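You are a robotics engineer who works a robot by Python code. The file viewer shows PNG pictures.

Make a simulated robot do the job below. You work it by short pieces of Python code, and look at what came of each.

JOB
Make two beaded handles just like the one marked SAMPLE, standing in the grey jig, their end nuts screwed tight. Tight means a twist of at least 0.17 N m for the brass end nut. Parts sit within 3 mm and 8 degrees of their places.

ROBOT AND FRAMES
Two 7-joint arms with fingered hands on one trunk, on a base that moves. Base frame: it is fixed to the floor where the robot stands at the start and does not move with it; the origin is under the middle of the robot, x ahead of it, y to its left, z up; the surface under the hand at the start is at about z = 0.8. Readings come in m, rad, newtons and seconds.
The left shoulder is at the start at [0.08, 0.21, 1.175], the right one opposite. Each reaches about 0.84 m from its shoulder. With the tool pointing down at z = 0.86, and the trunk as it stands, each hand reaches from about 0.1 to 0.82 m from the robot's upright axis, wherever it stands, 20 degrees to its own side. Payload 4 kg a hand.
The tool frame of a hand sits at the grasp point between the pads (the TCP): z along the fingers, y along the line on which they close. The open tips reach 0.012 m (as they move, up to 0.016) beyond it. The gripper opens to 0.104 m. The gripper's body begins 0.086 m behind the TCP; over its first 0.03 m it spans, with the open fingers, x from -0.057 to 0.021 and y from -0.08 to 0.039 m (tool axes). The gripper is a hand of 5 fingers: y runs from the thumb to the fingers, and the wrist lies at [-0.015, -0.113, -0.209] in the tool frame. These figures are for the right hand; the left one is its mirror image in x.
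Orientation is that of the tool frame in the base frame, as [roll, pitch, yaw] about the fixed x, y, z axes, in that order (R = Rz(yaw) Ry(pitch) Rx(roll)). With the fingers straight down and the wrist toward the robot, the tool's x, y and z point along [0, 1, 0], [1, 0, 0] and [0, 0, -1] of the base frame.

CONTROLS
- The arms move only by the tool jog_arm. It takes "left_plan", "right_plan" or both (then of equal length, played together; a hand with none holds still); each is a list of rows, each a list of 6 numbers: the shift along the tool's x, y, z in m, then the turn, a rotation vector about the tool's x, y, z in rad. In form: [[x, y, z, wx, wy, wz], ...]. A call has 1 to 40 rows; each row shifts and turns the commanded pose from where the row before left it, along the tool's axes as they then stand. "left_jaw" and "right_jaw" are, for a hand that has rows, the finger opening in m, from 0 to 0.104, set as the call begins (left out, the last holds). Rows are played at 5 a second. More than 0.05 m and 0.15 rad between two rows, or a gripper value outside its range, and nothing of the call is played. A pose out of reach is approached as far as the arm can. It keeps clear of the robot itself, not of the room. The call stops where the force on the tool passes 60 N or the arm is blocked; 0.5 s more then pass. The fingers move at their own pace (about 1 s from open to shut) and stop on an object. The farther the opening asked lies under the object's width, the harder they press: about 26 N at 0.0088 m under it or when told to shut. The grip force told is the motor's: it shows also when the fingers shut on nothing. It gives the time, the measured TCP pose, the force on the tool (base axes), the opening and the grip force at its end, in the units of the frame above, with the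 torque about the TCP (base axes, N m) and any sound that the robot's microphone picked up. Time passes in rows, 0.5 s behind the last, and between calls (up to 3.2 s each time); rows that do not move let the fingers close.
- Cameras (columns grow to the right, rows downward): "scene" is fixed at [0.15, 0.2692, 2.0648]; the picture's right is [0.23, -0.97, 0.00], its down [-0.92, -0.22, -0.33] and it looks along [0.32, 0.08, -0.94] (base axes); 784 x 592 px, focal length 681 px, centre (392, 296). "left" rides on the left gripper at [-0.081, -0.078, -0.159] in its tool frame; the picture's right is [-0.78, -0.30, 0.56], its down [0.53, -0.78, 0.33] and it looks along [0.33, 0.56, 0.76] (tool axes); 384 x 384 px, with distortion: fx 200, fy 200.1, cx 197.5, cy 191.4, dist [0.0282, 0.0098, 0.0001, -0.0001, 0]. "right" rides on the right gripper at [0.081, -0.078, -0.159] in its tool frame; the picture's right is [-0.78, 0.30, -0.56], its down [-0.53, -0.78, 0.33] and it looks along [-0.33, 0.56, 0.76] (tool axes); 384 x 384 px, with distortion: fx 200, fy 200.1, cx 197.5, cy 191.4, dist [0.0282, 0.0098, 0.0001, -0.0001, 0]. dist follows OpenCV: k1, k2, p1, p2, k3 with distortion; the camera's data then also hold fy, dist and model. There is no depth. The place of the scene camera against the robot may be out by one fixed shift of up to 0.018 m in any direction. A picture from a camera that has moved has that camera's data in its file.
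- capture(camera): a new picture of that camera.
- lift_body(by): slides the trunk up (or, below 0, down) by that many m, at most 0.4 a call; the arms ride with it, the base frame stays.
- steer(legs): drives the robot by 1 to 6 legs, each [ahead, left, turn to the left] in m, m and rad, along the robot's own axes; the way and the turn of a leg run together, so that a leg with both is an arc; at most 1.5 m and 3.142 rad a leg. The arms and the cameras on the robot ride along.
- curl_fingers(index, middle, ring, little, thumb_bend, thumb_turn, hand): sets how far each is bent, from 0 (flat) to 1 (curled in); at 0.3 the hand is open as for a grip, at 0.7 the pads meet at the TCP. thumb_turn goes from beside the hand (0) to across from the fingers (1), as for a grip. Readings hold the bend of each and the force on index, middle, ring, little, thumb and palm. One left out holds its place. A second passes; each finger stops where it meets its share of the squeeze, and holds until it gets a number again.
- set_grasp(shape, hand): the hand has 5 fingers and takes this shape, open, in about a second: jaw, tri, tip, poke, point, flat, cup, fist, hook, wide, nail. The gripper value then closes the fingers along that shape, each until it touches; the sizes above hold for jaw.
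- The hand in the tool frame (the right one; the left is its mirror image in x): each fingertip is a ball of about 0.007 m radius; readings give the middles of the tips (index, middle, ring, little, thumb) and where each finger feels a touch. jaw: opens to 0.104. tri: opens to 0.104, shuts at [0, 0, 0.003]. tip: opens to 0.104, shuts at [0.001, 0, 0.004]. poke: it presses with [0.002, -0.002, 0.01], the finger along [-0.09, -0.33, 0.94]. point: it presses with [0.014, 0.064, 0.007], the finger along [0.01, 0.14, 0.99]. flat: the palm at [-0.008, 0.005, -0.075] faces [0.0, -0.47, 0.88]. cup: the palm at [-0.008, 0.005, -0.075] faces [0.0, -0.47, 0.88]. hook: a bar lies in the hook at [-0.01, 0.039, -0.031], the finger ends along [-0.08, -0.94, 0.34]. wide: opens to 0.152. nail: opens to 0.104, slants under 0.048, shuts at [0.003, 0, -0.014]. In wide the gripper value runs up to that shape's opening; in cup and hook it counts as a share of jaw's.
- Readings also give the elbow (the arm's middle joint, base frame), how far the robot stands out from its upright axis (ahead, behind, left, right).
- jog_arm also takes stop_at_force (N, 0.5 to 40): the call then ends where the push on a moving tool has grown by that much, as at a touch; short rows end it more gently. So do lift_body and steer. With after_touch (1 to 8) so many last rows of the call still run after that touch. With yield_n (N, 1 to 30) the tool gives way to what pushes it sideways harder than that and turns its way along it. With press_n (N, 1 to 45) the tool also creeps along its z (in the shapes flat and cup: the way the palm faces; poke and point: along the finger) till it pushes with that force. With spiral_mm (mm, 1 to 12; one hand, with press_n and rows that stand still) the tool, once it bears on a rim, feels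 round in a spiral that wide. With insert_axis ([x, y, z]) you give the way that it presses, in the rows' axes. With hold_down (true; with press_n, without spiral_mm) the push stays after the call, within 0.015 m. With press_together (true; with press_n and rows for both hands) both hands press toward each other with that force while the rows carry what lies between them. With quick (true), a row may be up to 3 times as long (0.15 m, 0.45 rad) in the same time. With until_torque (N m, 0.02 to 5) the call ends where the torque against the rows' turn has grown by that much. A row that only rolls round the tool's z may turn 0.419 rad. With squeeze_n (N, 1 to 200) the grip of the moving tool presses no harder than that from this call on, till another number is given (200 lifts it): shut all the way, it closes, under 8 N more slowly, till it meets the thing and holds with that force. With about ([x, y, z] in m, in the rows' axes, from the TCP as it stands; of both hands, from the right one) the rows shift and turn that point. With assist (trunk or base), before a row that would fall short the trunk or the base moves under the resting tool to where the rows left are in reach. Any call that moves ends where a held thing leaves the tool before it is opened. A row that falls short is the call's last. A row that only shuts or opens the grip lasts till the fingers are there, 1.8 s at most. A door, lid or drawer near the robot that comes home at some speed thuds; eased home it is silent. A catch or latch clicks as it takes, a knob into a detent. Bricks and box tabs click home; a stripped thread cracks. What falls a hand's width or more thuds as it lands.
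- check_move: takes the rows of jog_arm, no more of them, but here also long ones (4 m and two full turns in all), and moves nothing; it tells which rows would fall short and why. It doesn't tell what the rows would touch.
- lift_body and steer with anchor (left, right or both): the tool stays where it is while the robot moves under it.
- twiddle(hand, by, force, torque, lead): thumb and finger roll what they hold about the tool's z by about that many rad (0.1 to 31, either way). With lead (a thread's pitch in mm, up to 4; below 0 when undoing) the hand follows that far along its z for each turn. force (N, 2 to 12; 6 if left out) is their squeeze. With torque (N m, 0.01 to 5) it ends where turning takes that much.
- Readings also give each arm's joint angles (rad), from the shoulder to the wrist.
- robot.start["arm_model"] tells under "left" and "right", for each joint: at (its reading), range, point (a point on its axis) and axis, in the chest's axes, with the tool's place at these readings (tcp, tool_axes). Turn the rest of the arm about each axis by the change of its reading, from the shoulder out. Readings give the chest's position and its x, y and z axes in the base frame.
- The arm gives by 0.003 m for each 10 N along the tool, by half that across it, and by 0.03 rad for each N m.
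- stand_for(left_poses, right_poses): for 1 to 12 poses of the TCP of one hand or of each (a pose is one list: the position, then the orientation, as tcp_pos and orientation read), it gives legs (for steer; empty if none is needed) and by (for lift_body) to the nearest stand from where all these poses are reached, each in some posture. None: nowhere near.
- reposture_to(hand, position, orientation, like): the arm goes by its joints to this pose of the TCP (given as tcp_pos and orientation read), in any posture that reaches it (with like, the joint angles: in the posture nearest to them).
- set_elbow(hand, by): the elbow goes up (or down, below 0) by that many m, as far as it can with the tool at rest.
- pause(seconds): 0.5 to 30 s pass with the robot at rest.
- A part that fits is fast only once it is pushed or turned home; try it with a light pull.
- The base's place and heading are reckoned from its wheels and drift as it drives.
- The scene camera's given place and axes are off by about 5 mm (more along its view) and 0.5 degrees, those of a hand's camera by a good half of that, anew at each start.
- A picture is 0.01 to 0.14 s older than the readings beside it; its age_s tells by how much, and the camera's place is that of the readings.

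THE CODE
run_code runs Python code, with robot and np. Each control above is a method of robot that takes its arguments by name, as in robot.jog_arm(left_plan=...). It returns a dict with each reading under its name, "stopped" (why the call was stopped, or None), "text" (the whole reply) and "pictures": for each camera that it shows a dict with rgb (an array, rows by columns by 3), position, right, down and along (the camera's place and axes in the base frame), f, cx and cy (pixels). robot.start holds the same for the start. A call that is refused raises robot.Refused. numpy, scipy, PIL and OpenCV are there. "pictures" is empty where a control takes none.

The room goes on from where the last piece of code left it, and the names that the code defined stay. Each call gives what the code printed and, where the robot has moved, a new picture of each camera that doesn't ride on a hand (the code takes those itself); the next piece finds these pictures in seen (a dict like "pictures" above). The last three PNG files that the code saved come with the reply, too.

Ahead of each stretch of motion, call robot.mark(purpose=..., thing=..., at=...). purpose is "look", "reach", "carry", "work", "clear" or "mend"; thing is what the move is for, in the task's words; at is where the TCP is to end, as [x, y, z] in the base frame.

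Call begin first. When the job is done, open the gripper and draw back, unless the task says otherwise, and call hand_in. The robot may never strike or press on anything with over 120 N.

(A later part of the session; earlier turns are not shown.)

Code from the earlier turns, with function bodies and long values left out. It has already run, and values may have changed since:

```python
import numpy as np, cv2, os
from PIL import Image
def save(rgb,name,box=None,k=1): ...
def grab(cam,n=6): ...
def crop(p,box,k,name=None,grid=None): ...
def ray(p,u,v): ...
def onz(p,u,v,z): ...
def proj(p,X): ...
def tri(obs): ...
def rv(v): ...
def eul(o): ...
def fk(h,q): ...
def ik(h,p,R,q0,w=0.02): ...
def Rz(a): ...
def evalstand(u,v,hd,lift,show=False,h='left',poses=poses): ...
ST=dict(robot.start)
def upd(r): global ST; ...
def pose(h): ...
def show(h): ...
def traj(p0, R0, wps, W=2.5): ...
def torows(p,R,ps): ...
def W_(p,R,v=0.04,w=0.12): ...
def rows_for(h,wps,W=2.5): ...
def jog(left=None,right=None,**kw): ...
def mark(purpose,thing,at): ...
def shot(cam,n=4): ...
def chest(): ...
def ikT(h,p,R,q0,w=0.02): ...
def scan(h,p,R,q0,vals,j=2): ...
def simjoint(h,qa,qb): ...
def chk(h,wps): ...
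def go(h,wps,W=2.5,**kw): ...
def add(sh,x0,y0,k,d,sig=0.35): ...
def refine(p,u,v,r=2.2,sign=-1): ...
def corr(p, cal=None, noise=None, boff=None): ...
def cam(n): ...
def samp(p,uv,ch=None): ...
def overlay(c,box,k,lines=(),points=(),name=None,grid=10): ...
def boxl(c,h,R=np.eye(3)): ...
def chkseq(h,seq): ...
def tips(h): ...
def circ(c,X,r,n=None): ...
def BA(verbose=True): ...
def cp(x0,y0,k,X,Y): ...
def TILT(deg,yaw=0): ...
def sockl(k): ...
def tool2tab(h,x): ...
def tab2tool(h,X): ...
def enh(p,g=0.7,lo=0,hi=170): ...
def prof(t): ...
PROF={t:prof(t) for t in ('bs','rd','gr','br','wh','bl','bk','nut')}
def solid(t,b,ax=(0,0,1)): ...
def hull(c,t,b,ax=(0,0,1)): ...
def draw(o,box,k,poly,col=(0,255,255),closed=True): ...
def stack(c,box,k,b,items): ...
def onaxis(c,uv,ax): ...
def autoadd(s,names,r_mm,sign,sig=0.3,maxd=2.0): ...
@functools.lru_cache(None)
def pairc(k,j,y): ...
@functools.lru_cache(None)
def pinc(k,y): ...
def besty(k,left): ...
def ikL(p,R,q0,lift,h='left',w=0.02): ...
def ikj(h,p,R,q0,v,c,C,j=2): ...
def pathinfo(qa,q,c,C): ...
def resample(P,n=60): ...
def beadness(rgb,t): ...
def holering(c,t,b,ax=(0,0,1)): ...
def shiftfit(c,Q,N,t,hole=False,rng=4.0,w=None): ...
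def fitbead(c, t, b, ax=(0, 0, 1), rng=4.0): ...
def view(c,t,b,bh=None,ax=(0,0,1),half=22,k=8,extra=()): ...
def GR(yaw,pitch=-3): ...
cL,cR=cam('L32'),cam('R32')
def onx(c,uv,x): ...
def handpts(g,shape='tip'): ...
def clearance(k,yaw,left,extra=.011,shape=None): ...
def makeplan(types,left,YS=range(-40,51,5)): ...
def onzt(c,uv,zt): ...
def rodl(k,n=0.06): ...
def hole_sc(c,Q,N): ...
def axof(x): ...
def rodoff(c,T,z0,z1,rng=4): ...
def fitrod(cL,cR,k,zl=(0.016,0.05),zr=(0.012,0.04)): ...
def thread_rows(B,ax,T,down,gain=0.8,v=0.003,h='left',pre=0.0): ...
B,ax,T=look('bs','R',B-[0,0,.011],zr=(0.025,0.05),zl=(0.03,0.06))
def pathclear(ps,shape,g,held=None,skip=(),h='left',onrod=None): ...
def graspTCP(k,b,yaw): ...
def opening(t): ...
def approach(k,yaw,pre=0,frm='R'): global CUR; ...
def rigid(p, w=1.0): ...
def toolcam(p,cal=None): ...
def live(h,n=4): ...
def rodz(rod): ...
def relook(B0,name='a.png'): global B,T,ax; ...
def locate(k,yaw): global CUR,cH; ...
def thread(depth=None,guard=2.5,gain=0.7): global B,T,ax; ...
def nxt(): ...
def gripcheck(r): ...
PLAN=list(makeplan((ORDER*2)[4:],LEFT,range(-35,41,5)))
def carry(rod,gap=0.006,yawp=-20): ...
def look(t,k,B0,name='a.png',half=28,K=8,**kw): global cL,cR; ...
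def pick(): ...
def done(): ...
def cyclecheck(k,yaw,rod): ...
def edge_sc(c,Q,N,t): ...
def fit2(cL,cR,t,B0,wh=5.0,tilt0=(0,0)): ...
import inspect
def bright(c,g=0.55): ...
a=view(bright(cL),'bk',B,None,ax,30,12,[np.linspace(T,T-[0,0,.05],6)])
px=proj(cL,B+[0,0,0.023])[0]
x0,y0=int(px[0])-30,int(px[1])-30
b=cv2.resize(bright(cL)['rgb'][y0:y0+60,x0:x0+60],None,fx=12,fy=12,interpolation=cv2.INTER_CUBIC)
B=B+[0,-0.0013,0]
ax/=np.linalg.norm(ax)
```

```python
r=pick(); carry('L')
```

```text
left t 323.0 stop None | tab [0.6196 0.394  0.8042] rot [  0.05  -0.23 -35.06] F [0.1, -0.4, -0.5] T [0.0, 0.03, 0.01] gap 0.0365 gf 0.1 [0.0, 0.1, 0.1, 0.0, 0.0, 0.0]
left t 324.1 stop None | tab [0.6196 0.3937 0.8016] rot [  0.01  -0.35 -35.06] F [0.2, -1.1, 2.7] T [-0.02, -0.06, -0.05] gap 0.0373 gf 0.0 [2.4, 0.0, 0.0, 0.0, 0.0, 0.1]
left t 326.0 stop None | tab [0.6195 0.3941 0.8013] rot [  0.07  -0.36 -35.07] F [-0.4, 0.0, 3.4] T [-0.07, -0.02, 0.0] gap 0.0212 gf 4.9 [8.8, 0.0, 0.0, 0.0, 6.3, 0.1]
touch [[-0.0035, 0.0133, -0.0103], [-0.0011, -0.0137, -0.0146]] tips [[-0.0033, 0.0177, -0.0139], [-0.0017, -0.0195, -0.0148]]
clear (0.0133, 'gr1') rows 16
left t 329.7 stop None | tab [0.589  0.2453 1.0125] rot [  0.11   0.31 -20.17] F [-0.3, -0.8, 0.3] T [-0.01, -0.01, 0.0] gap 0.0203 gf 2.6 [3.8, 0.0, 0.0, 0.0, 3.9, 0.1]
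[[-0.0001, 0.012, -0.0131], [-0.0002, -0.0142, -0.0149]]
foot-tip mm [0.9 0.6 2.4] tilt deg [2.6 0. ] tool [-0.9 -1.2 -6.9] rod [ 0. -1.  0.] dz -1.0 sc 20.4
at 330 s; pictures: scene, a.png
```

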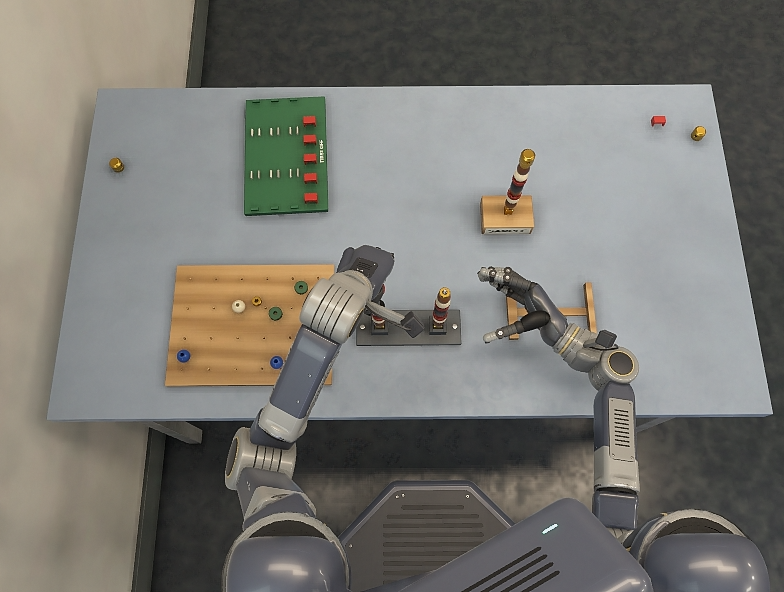

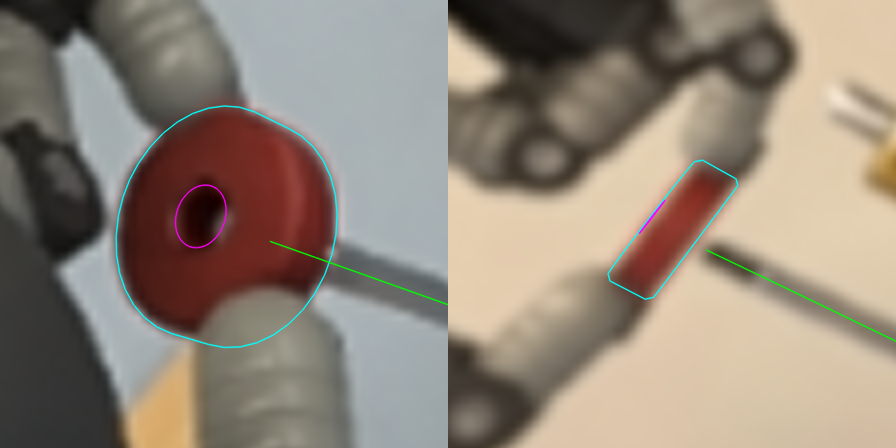

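```python
thread()
```

```text
left t 331.4 stop None | tab [0.5881 0.2458 0.9979] rot [  0.34  -1.38 -20.12] F [-0.4, -0.1, -0.5] T [0.0, -0.02, -0.02] gap 0.0203 gf 2.7 [3.8, 0.0, 0.1, 0.0, 3.8, 0.1]
foot-tip mm [ -0.2  -0.1 -11.3] tilt deg [1.1 2. ] tool [-0.7 -0.8 -7.8] rod [0.5 0.2 0. ] dz 0.4 sc 18.8
on rod: True
at 331 s; pictures: scene, b.png
```

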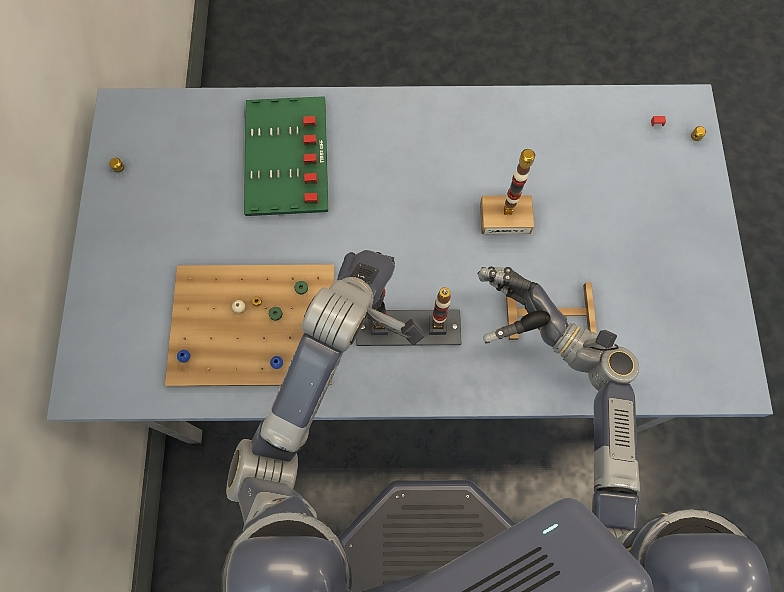

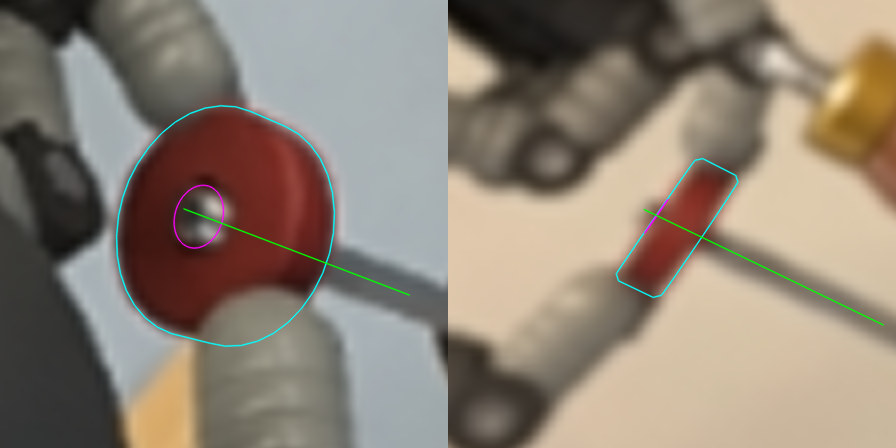

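```python
done(); print(cyclecheck(*PLAN[0][:2],'L')); nxt()
```

```text
{'R': ['bs', 'br', 'wh', 'rd', 'bk', 'rd', 'wh', 'br', 'bs'], 'L': ['bs', 'br', 'wh', 'rd', 'bk', 'rd']}
every row is in reach
clear (0.0094, 'wh1') rows 15
left t 336.0 stop None | tab [0.6276 0.5152 0.8497] rot [-0.11 -2.91  4.53] F [-0.4, -0.3, -0.6] T [-0.04, 0.03, -0.02] gap 0.0338 gf 0.0 [0.0, 0.0, 0.0, 0.0, 0.0, 0.0]
[0.951, 0.419, -0.599, 1.424, 0.428, -1.098, -0.288] []
wh1 sil [1.3 2.3] hole [0.4 1.4] scores 7.1 0.28
at 336 s; pictures: scene, h.png
```

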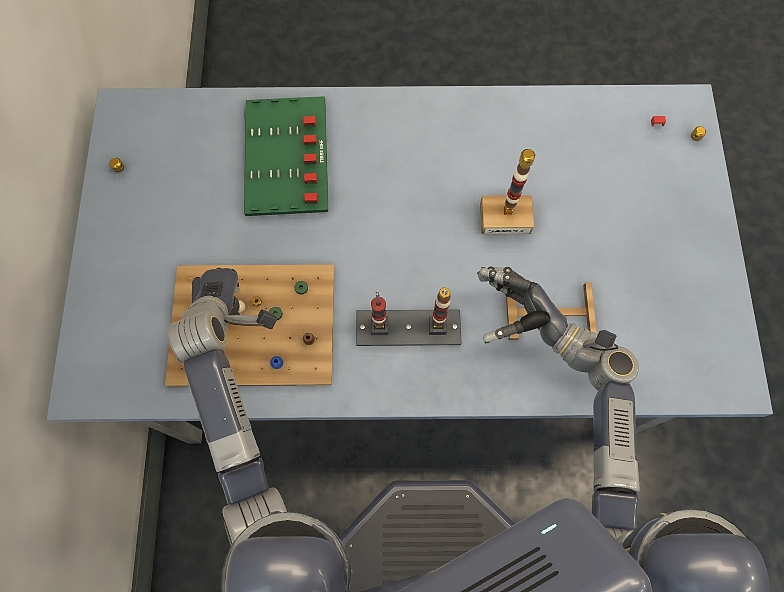

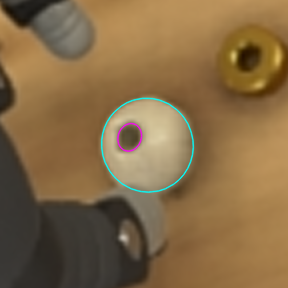

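```python
r=pick(); carry('L')
```

```text
left t 337.4 stop None | tab [0.6291 0.5162 0.8222] rot [ 0.3  -2.83  5.04] F [-0.5, -1.0, 0.1] T [0.01, -0.02, -0.01] gap 0.0338 gf 0.0 [0.1, 0.1, 0.0, 0.0, 0.0, 0.1]
left t 338.7 stop None | tab [0.6291 0.5163 0.8225] rot [ 0.41 -2.83  5.09] F [-0.2, 0.2, 0.0] T [0.0, 0.02, -0.03] gap 0.0214 gf 5.8 [5.4, 0.1, 0.1, 0.0, 5.4, 0.0]
touch [[-0.0009, 0.0124, 0.0039], [0.0005, -0.012, 0.0031]] tips [[-0.0002, 0.0173, 0.0042], [0.0006, -0.0188, 0.0036]]
clear (0.0128, 'L') rows 17
left t 342.5 stop None | tab [0.5858 0.2445 1.0381] rot [ -0.67  -2.84 -19.93] F [0.7, -0.6, 0.3] T [-0.01, 0.01, -0.02] gap 0.0211 gf 5.4 [5.4, 0.0, 0.1, 0.0, 5.3, 0.0]
[[-0.0007, 0.0115, 0.0042], [-0.0005, -0.012, 0.0023]]
foot-tip mm [-1.5 -1.   6.9] tilt deg [-0.4  0. ] tool [-0.9 -0.7 14.2] rod [ 0.3 -0.8  0. ] dz -1.6 sc 14.0
at 343 s; pictures: scene, a.png
```

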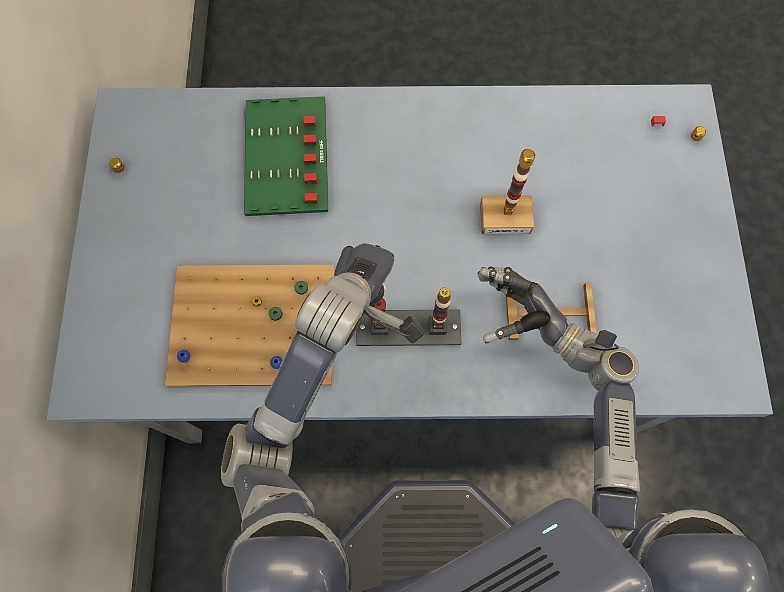

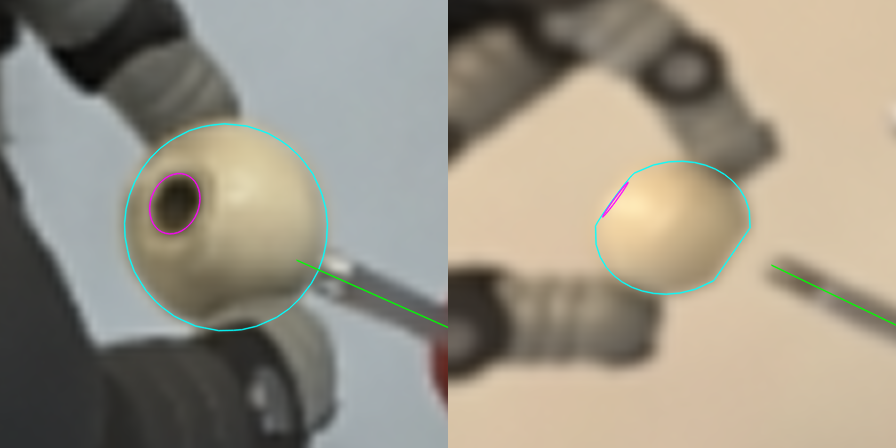

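```python
thread()
```

```text
left t 345.0 stop None | tab [0.5875 0.2456 1.0027] rot [ -0.67  -2.84 -19.93] F [0.3, 0.0, -0.3] T [-0.04, 0.01, 0.02] gap 0.0211 gf 6.4 [5.3, 0.0, 0.0, 0.0, 5.2, 0.1]
foot-tip mm [  0.1  -0.  -27.7] tilt deg [ 0.  -1.5] tool [-1.  -0.7 13.4] rod [ 0.3 -0.6  0. ] dz -1.2 sc 12.4
on rod: True
at 345 s; pictures: scene, b.png
```

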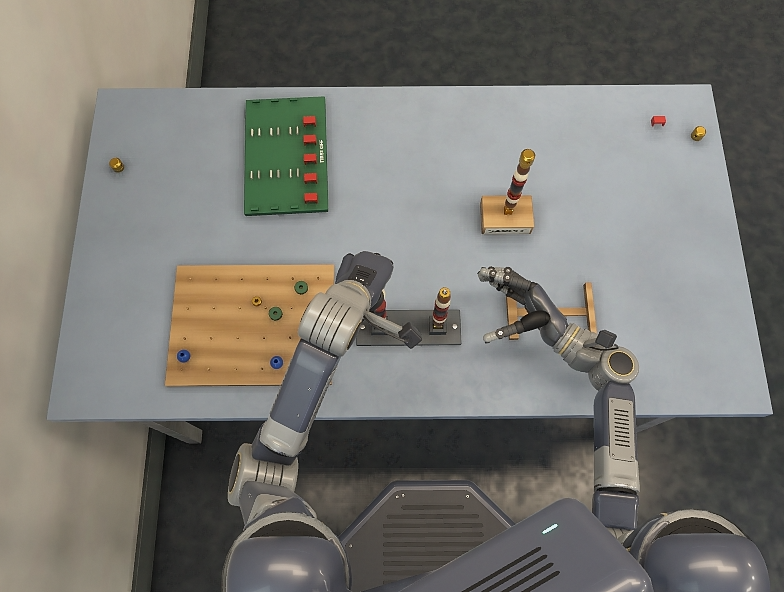

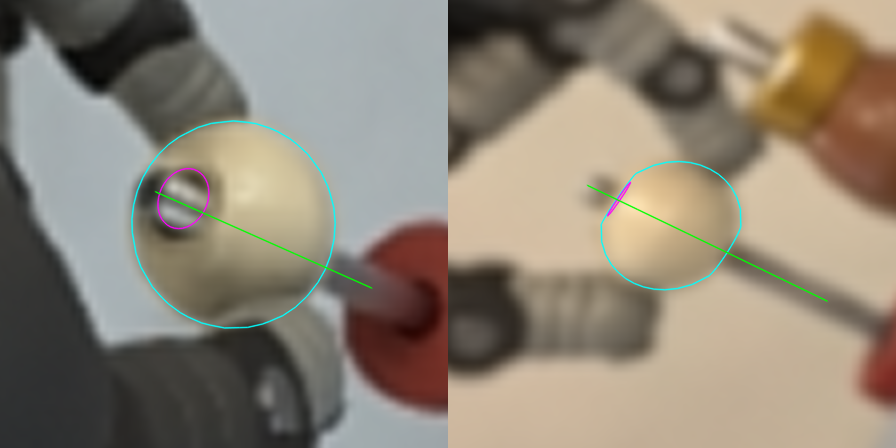

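```python
done(); print(cyclecheck(*PLAN[0][:2],'L')); nxt()
```

```text
{'R': ['bs', 'br', 'wh', 'rd', 'bk', 'rd', 'wh', 'br', 'bs'], 'L': ['bs', 'br', 'wh', 'rd', 'bk', 'rd', 'wh']}
every row is in reach
clear (0.0095, 'br4') rows 13
left t 349.5 stop None | tab [0.5608 0.3785 0.8509] rot [ 0.26 -3.41  4.81] F [0.6, -0.4, 0.6] T [-0.01, -0.03, 0.02] gap 0.0322 gf 0.0 [0.1, 0.1, 0.0, 0.0, 0.0, 0.0]
[0.895, 0.003, -0.703, 1.834, 0.075, -1.136, -0.11] []
br4 sil [ 0.9 -0.3] hole [-0.1 -1.3] scores 2.7 0.44
at 350 s; pictures: scene, h.png
```

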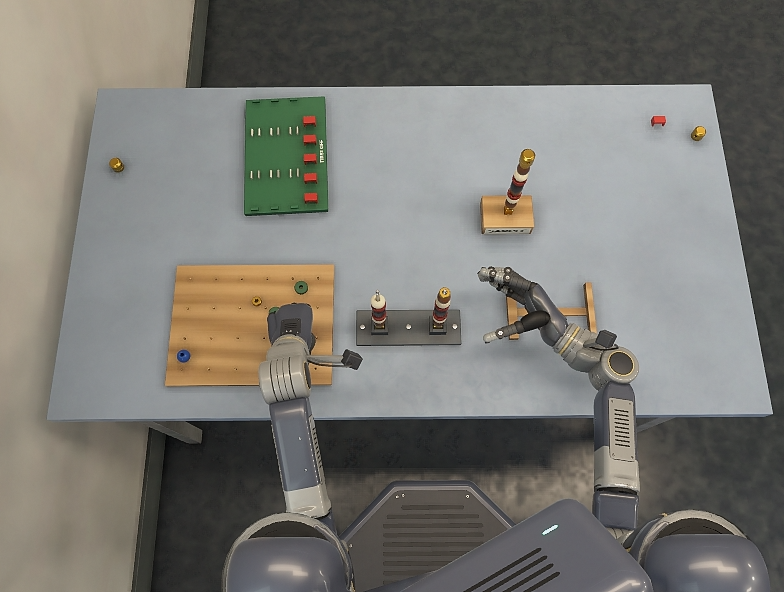

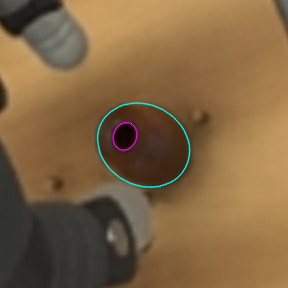

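```python
r=pick(); carry('L')
```

```text
left t 350.8 stop None | tab [0.5626 0.379  0.8244] rot [ 0.21 -3.24  5.38] F [-0.5, 0.1, 0.2] T [0.0, 0.01, -0.03] gap 0.0322 gf 0.1 [0.1, 0.0, 0.0, 0.0, 0.0, 0.1]
left t 352.3 stop None | tab [0.5626 0.3788 0.8246] rot [ 0.21 -3.24  5.38] F [0.2, -0.4, 0.8] T [-0.04, -0.03, -0.01] gap 0.0198 gf 7.0 [6.3, 0.0, 0.1, 0.0, 6.3, 0.0]
touch [[-0.0003, 0.0103, 0.0035], [-0.0005, -0.0115, 0.0042]] tips [[0.0008, 0.0146, 0.0037], [0.0, -0.0168, 0.0026]]
clear (0.0128, 'L') rows 15
left t 355.8 stop None | tab [0.5873 0.2467 1.0379] rot [ -0.83  -2.75 -19.93] F [-0.6, 0.1, -0.3] T [-0.01, 0.02, 0.0] gap 0.0199 gf 6.8 [6.1, 0.0, 0.0, 0.0, 6.0, 0.0]
[[-0.0004, 0.0111, 0.0045], [-0.0013, -0.0124, 0.0041]]
foot-tip mm [1.  0.3 5.1] tilt deg [-3.7  1.2] tool [ 0.2  0.1 15.8] rod [0.5 0.9 0. ] dz -0.0 sc 19.3
at 356 s; pictures: scene, a.png
```

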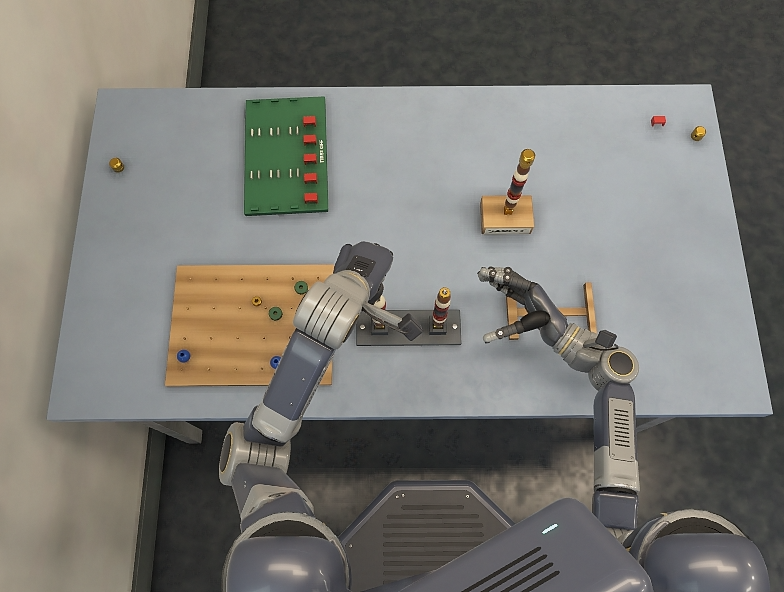

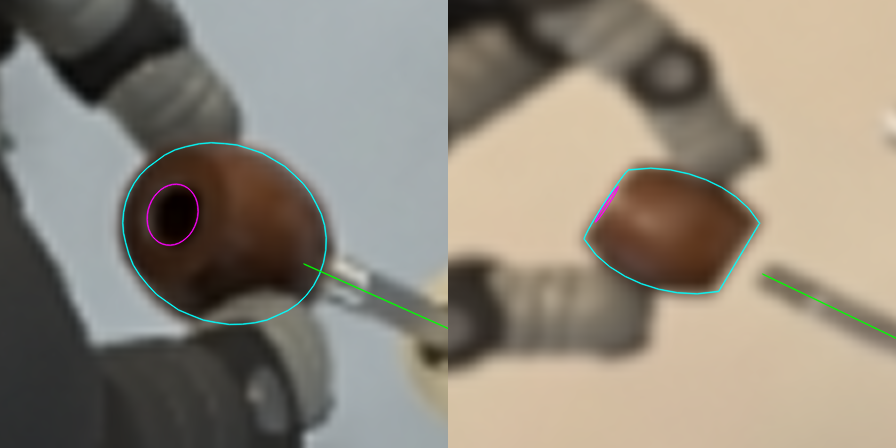

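```python
thread(0.035,gain=0.45)
```

```text
left t 358.4 stop None | tab [0.5856 0.2461 0.9971] rot [ -0.35  -1.02 -19.88] F [-0.2, -0.4, 0.0] T [-0.04, -0.04, -0.01] gap 0.0199 gf 6.6 [6.1, 0.0, 0.0, 0.0, 6.0, 0.0]
foot-tip mm [ -1.5  -3.8 -35.1] tilt deg [1.6 2.6] tool [-1.1 -1.2 15.2] rod [-0.8  3.8  0. ] dz -0.6 sc 15.5
on rod: False
at 358 s; pictures: scene, b.png
```

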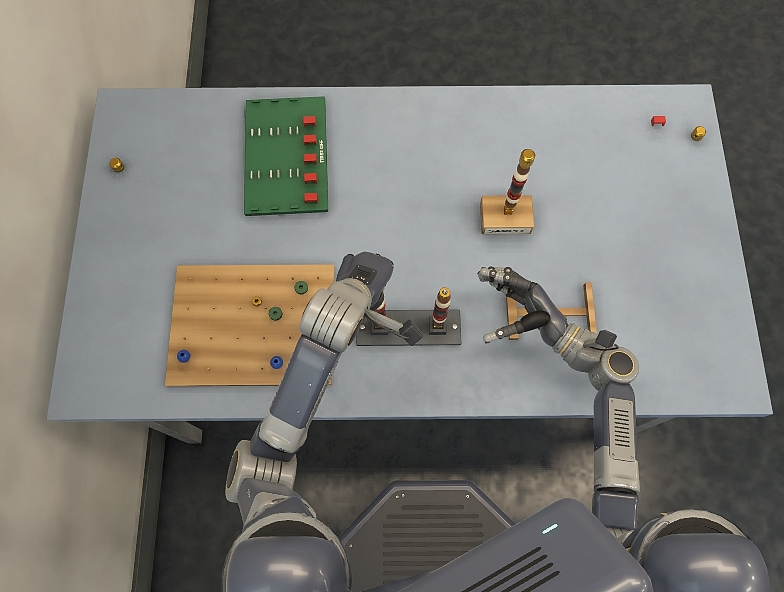

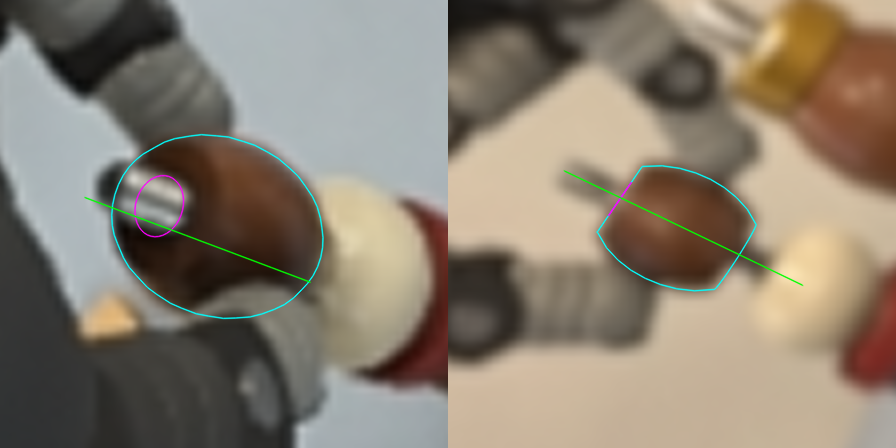

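```python
CUR['on']=True; done(); print(cyclecheck(*PLAN[0][:2],'L')); nxt()
```

```text
{'R': ['bs', 'br', 'wh', 'rd', 'bk', 'rd', 'wh', 'br', 'bs'], 'L': ['bs', 'br', 'wh', 'rd', 'bk', 'rd', 'wh', 'br']}
every row is in reach
clear (0.0119, 'bs1') rows 16
left t 363.1 stop None | tab [0.6406 0.4829 0.8174] rot [-0.06  0.04 -5.39] F [-0.7, -0.6, -0.5] T [0.0, -0.01, 0.01] gap 0.0288 gf 0.0 [0.0, 0.1, 0.0, 0.0, 0.0, 0.0]
[0.887, 0.466, -0.637, 1.292, 0.517, -1.068, -0.415] []
bs1 sil [-1.3 -0.3] hole [-1.3 -0.3] scores 4.3 0.28
at 363 s; pictures: scene, h.png
```

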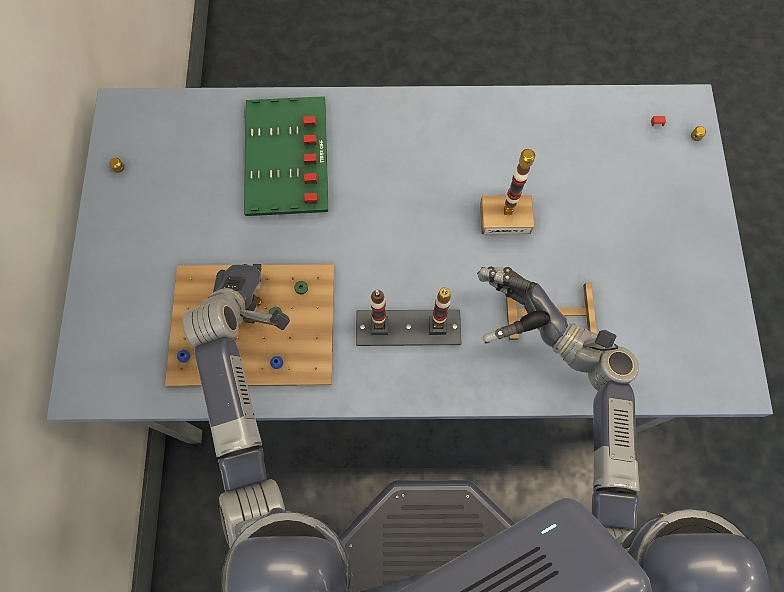

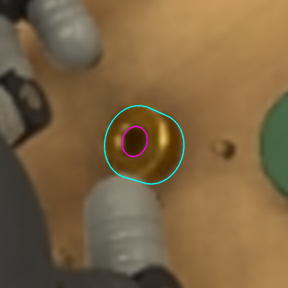

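```python
r=pick(); carry('L')
```

```text
left t 363.9 stop None | tab [0.6395 0.4827 0.8056] rot [-0.06  0.04 -4.76] F [-0.7, 0.2, 0.2] T [0.04, -0.03, 0.0] gap 0.0288 gf 0.0 [0.1, 0.0, 0.0, 0.0, 0.0, 0.1]
left t 364.8 stop None | tab [0.6403 0.4831 0.8026] rot [-0.06 -0.09 -4.76] F [-0.3, 0.0, -0.5] T [0.02, -0.01, 0.02] gap 0.0288 gf 0.0 [0.1, 0.1, 0.0, 0.0, 0.0, 0.0]
left t 367.4 stop None | tab [0.6405 0.4821 0.8014] rot [-0.06 -0.09 -4.64] F [-0.7, -0.2, 3.2] T [0.04, -0.01, -0.04] gap 0.0123 gf 4.7 [8.6, 0.0, 0.0, 0.0, 6.7, 0.0]
touch [[-0.0021, 0.0087, -0.0088], [-0.0022, -0.0099, -0.0142]] tips [[-0.0025, 0.0128, -0.0134], [-0.0032, -0.0148, -0.0151]]
clear (0.0133, 'L') rows 17
left t 371.1 stop None | tab [0.5865 0.2463 1.0182] rot [  0.09   0.19 -20.11] F [0.1, 0.4, -0.4] T [0.01, 0.01, 0.01] gap 0.0114 gf 4.9 [4.9, 0.1, 0.0, 0.0, 5.0, 0.1]
[[-0.002, 0.0088, -0.0118], [-0.0023, -0.009, -0.0147]]
foot-tip mm [-0.9  1.7  8.9] tilt deg [ 4.3 -0.9] tool [ 0.2 -0.9 -7.7] rod [-0.1 -0.2  0. ] dz 2.3 sc 14.0
at 371 s; pictures: scene, a.png
```

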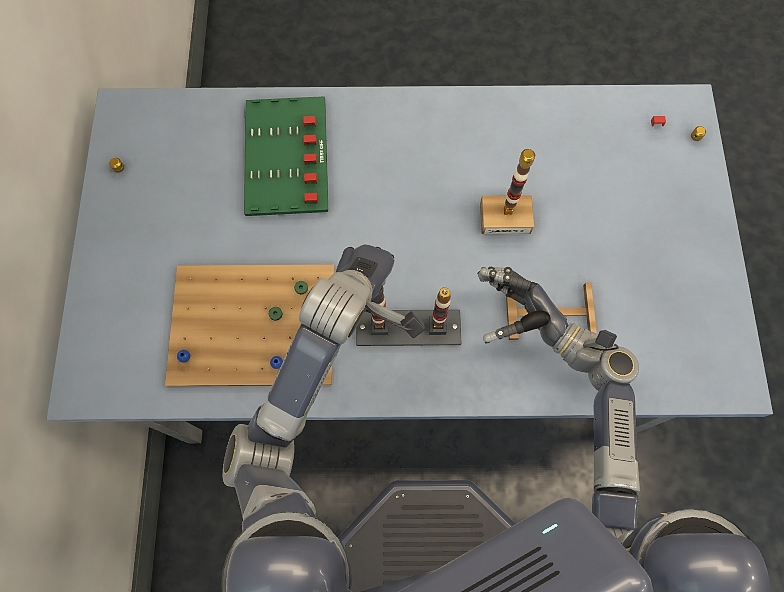

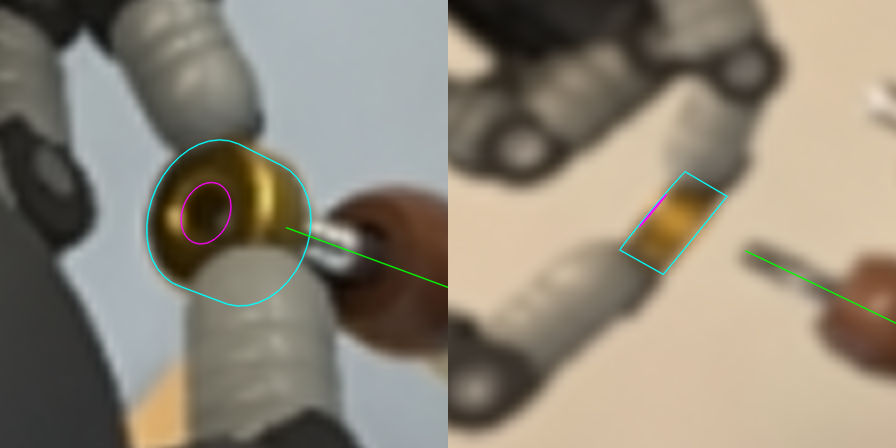

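```python
thread(0.0125)
```

```text
left t 372.9 stop None | tab [0.5888 0.2444 0.9971] rot [ -0.24  -2.98 -20.23] F [-0.1, 0.5, -0.5] T [0.03, 0.04, -0.03] gap 0.0114 gf 4.6 [4.9, 0.0, 0.0, 0.1, 4.9, 0.0]
foot-tip mm [ -0.6   0.  -12.3] tilt deg [2.3 1.5] tool [-1.2 -2.1 -7.7] rod [-0.  -1.3  0. ] dz 0.6 sc 9.9
on rod: True
at 373 s; pictures: scene, b.png
```

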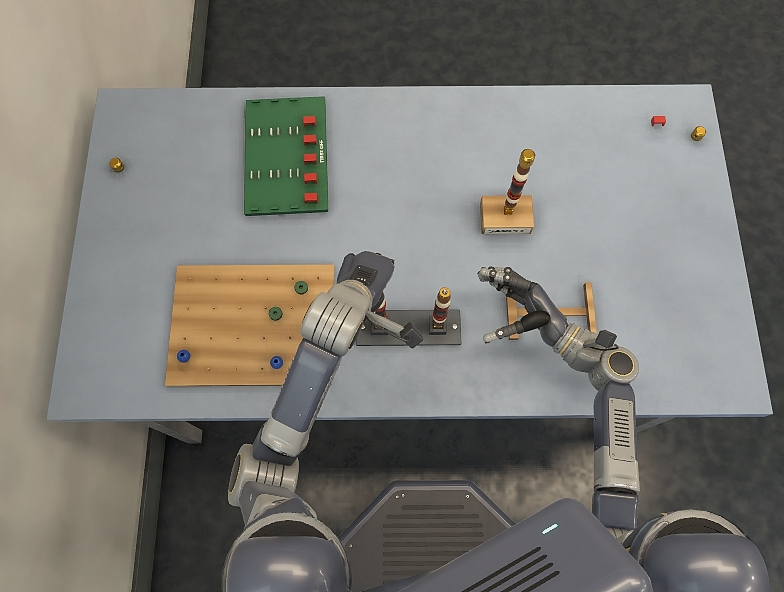

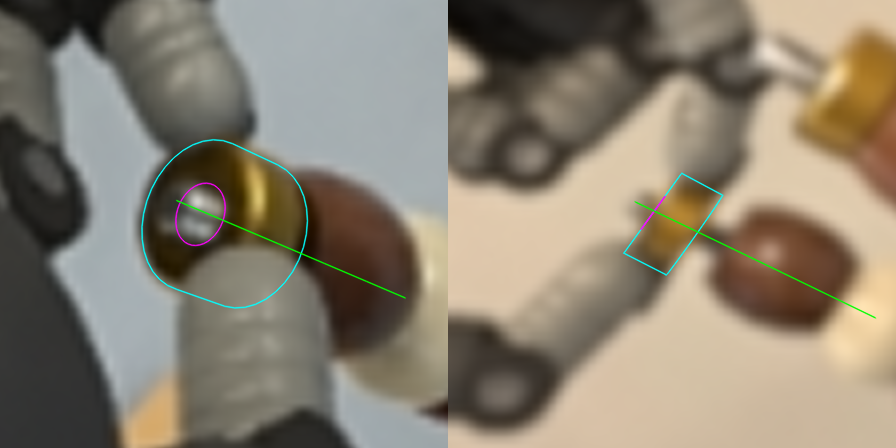

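```python
done()
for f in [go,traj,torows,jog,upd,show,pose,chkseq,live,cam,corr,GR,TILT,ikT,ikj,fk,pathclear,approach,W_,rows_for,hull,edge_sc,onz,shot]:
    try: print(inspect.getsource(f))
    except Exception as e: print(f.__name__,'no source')
print({k:v for k,v in ST.items() if k not in('text','pictures')})
print(ST.get('text'))
```

```text
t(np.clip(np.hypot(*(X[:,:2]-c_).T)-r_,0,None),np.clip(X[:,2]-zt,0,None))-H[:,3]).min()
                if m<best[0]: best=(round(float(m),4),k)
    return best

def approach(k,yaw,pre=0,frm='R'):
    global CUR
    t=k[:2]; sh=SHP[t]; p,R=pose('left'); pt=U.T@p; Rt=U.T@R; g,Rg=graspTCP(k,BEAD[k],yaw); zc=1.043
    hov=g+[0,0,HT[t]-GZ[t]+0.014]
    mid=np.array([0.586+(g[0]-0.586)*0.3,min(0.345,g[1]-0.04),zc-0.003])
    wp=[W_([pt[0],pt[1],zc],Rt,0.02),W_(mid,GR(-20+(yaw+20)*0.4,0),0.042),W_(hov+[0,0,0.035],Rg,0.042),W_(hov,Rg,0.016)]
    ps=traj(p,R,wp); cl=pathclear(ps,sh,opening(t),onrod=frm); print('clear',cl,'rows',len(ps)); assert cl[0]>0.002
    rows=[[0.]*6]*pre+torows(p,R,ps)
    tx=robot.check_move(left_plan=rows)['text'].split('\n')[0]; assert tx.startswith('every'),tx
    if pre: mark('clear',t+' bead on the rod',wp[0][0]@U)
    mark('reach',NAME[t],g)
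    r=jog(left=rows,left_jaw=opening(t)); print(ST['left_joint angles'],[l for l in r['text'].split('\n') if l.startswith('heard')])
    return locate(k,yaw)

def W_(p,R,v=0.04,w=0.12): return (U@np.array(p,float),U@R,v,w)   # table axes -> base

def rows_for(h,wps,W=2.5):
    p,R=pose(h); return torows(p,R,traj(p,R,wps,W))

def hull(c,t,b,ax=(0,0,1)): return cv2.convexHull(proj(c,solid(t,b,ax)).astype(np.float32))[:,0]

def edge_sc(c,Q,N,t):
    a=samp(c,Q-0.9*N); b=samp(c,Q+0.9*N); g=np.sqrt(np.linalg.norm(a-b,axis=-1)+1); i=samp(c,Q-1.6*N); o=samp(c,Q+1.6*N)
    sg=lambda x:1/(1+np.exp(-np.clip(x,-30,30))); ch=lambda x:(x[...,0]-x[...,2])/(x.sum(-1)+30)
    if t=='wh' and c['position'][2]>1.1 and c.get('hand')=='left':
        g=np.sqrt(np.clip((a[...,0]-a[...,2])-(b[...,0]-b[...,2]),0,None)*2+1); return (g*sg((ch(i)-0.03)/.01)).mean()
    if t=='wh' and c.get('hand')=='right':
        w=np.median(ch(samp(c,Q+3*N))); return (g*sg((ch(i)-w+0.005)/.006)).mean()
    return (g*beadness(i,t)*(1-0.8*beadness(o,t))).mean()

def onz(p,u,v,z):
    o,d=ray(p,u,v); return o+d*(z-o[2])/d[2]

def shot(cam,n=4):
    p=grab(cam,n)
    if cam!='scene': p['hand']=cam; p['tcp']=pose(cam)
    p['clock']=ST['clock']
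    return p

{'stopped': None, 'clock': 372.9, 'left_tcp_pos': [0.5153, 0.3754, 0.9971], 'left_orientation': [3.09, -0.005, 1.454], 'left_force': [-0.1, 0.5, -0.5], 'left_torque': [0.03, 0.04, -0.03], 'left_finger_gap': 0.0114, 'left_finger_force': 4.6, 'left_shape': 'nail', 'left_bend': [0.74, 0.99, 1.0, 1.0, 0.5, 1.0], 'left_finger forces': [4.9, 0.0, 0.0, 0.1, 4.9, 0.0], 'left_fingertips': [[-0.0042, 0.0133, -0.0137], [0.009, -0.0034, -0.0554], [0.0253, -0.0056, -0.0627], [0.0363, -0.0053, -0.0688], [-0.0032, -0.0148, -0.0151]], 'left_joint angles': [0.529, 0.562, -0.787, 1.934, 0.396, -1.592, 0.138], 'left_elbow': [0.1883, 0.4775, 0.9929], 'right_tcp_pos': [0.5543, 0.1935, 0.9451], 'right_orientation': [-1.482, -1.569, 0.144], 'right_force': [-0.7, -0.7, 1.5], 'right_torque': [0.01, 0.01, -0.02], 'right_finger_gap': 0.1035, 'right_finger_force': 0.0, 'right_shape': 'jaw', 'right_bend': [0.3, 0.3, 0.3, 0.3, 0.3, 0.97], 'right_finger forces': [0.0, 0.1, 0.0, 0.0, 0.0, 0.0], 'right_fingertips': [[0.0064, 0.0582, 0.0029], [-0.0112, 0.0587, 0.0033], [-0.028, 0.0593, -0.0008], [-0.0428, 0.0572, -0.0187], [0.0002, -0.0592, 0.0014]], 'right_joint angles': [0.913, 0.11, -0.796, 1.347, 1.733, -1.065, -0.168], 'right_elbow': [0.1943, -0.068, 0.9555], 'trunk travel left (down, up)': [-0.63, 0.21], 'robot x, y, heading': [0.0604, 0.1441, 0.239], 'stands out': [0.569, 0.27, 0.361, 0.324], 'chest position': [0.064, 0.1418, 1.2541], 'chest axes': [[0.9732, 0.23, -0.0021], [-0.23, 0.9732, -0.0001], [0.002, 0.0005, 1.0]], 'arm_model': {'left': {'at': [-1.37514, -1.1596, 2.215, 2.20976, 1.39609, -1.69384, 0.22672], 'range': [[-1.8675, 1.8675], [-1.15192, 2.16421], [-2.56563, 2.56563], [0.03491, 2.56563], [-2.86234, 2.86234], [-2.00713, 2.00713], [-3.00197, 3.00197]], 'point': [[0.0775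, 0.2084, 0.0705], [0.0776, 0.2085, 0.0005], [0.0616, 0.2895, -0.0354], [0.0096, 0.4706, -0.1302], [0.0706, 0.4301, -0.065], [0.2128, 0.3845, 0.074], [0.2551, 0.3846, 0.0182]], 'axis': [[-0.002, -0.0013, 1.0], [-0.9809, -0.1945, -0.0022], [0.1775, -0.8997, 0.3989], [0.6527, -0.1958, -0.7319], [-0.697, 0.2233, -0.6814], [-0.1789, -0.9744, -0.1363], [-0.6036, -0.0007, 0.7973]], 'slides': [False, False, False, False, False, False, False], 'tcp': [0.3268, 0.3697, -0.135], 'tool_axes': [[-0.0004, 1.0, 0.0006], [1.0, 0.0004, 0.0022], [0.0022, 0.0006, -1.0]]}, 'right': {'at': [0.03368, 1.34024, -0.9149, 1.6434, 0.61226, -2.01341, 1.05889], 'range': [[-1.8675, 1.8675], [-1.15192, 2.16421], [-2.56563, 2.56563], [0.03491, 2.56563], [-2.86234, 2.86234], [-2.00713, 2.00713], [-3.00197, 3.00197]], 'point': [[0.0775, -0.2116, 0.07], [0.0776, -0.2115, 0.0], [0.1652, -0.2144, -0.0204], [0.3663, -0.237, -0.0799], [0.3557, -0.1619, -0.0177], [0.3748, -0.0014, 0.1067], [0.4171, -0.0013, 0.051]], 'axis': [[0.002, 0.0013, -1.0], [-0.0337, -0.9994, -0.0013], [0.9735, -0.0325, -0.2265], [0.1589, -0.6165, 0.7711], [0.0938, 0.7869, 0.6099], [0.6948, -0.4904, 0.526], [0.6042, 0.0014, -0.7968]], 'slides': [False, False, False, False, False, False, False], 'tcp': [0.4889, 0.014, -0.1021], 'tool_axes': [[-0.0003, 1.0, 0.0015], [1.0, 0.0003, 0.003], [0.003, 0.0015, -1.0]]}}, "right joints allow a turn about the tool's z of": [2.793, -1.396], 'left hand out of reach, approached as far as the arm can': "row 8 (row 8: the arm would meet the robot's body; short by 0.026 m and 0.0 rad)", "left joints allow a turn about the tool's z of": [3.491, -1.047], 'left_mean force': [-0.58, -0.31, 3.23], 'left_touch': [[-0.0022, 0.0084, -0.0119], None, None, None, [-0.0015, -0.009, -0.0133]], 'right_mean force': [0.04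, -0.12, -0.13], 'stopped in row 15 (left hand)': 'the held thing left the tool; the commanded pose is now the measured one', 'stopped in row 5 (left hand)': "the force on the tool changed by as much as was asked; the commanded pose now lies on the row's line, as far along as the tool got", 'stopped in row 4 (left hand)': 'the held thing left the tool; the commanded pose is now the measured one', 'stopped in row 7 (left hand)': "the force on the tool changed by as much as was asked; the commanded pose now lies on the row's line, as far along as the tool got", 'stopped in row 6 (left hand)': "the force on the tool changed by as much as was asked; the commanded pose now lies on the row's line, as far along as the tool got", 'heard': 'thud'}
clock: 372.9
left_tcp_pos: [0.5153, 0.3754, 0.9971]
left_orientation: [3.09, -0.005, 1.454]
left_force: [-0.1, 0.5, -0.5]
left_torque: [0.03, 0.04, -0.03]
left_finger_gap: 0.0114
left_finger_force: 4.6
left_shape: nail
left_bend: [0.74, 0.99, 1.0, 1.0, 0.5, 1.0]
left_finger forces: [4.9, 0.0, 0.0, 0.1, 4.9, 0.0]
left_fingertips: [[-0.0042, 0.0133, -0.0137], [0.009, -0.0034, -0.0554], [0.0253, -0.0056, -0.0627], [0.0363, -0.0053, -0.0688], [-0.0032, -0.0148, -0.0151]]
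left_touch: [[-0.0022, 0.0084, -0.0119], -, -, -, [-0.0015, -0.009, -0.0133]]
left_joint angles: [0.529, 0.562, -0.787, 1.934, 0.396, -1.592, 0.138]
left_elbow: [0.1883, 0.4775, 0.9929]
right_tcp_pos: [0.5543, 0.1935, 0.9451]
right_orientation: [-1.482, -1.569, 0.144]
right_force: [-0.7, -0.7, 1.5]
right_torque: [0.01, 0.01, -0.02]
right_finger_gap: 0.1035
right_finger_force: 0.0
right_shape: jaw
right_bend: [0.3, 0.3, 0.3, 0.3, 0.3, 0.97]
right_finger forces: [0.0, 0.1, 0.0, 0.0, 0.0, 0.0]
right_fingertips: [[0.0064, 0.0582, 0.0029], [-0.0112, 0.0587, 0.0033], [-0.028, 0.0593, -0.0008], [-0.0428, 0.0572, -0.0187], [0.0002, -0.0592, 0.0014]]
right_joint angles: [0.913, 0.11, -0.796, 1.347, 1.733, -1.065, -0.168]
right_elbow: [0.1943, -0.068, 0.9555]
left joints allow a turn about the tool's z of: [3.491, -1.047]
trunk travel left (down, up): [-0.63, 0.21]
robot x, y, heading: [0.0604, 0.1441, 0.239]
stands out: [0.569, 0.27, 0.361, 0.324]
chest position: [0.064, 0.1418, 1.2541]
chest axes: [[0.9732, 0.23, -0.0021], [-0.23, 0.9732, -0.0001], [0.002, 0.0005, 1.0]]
at 373 s; pictures: none, as the robot has not moved
```

```python
s=shot('scene',8); im=s['rgb']
def cr(im,x,y,h=20,k=12): return cv2.resize(np.ascontiguousarray(im[int(y)-h:int(y)+h,int(x)-h:int(x)+h]).astype(np.uint8),None,fx=k,fy=k,interpolation=cv2.INTER_CUBIC)
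Image.fromarray(np.hstack([cr(im,116,164),cr(im,699,133),cr(im,526,160)])).save('c.png')
Image.fromarray(cv2.resize(cR['rgb'].astype(np.uint8),None,fx=2.5,fy=2.5,interpolation=cv2.INTER_CUBIC)).save('a.png')
Image.fromarray(cv2.resize(cL['rgb'].astype(np.uint8),None,fx=2.5,fy=2.5,interpolation=cv2.INTER_CUBIC)).save('b.png')
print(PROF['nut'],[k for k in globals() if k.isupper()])
```

```text
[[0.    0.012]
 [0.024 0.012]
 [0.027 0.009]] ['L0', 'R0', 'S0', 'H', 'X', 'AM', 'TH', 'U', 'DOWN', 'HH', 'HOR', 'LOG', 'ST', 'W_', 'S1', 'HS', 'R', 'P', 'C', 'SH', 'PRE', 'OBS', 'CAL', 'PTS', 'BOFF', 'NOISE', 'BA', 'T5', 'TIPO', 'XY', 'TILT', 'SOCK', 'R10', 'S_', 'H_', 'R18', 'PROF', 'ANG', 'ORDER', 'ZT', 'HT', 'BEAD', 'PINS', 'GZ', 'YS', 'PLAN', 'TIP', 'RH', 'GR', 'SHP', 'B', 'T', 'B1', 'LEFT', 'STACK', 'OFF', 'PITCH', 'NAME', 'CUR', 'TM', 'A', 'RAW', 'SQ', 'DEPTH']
at 373 s; pictures: c.png, a.png, b.png
```

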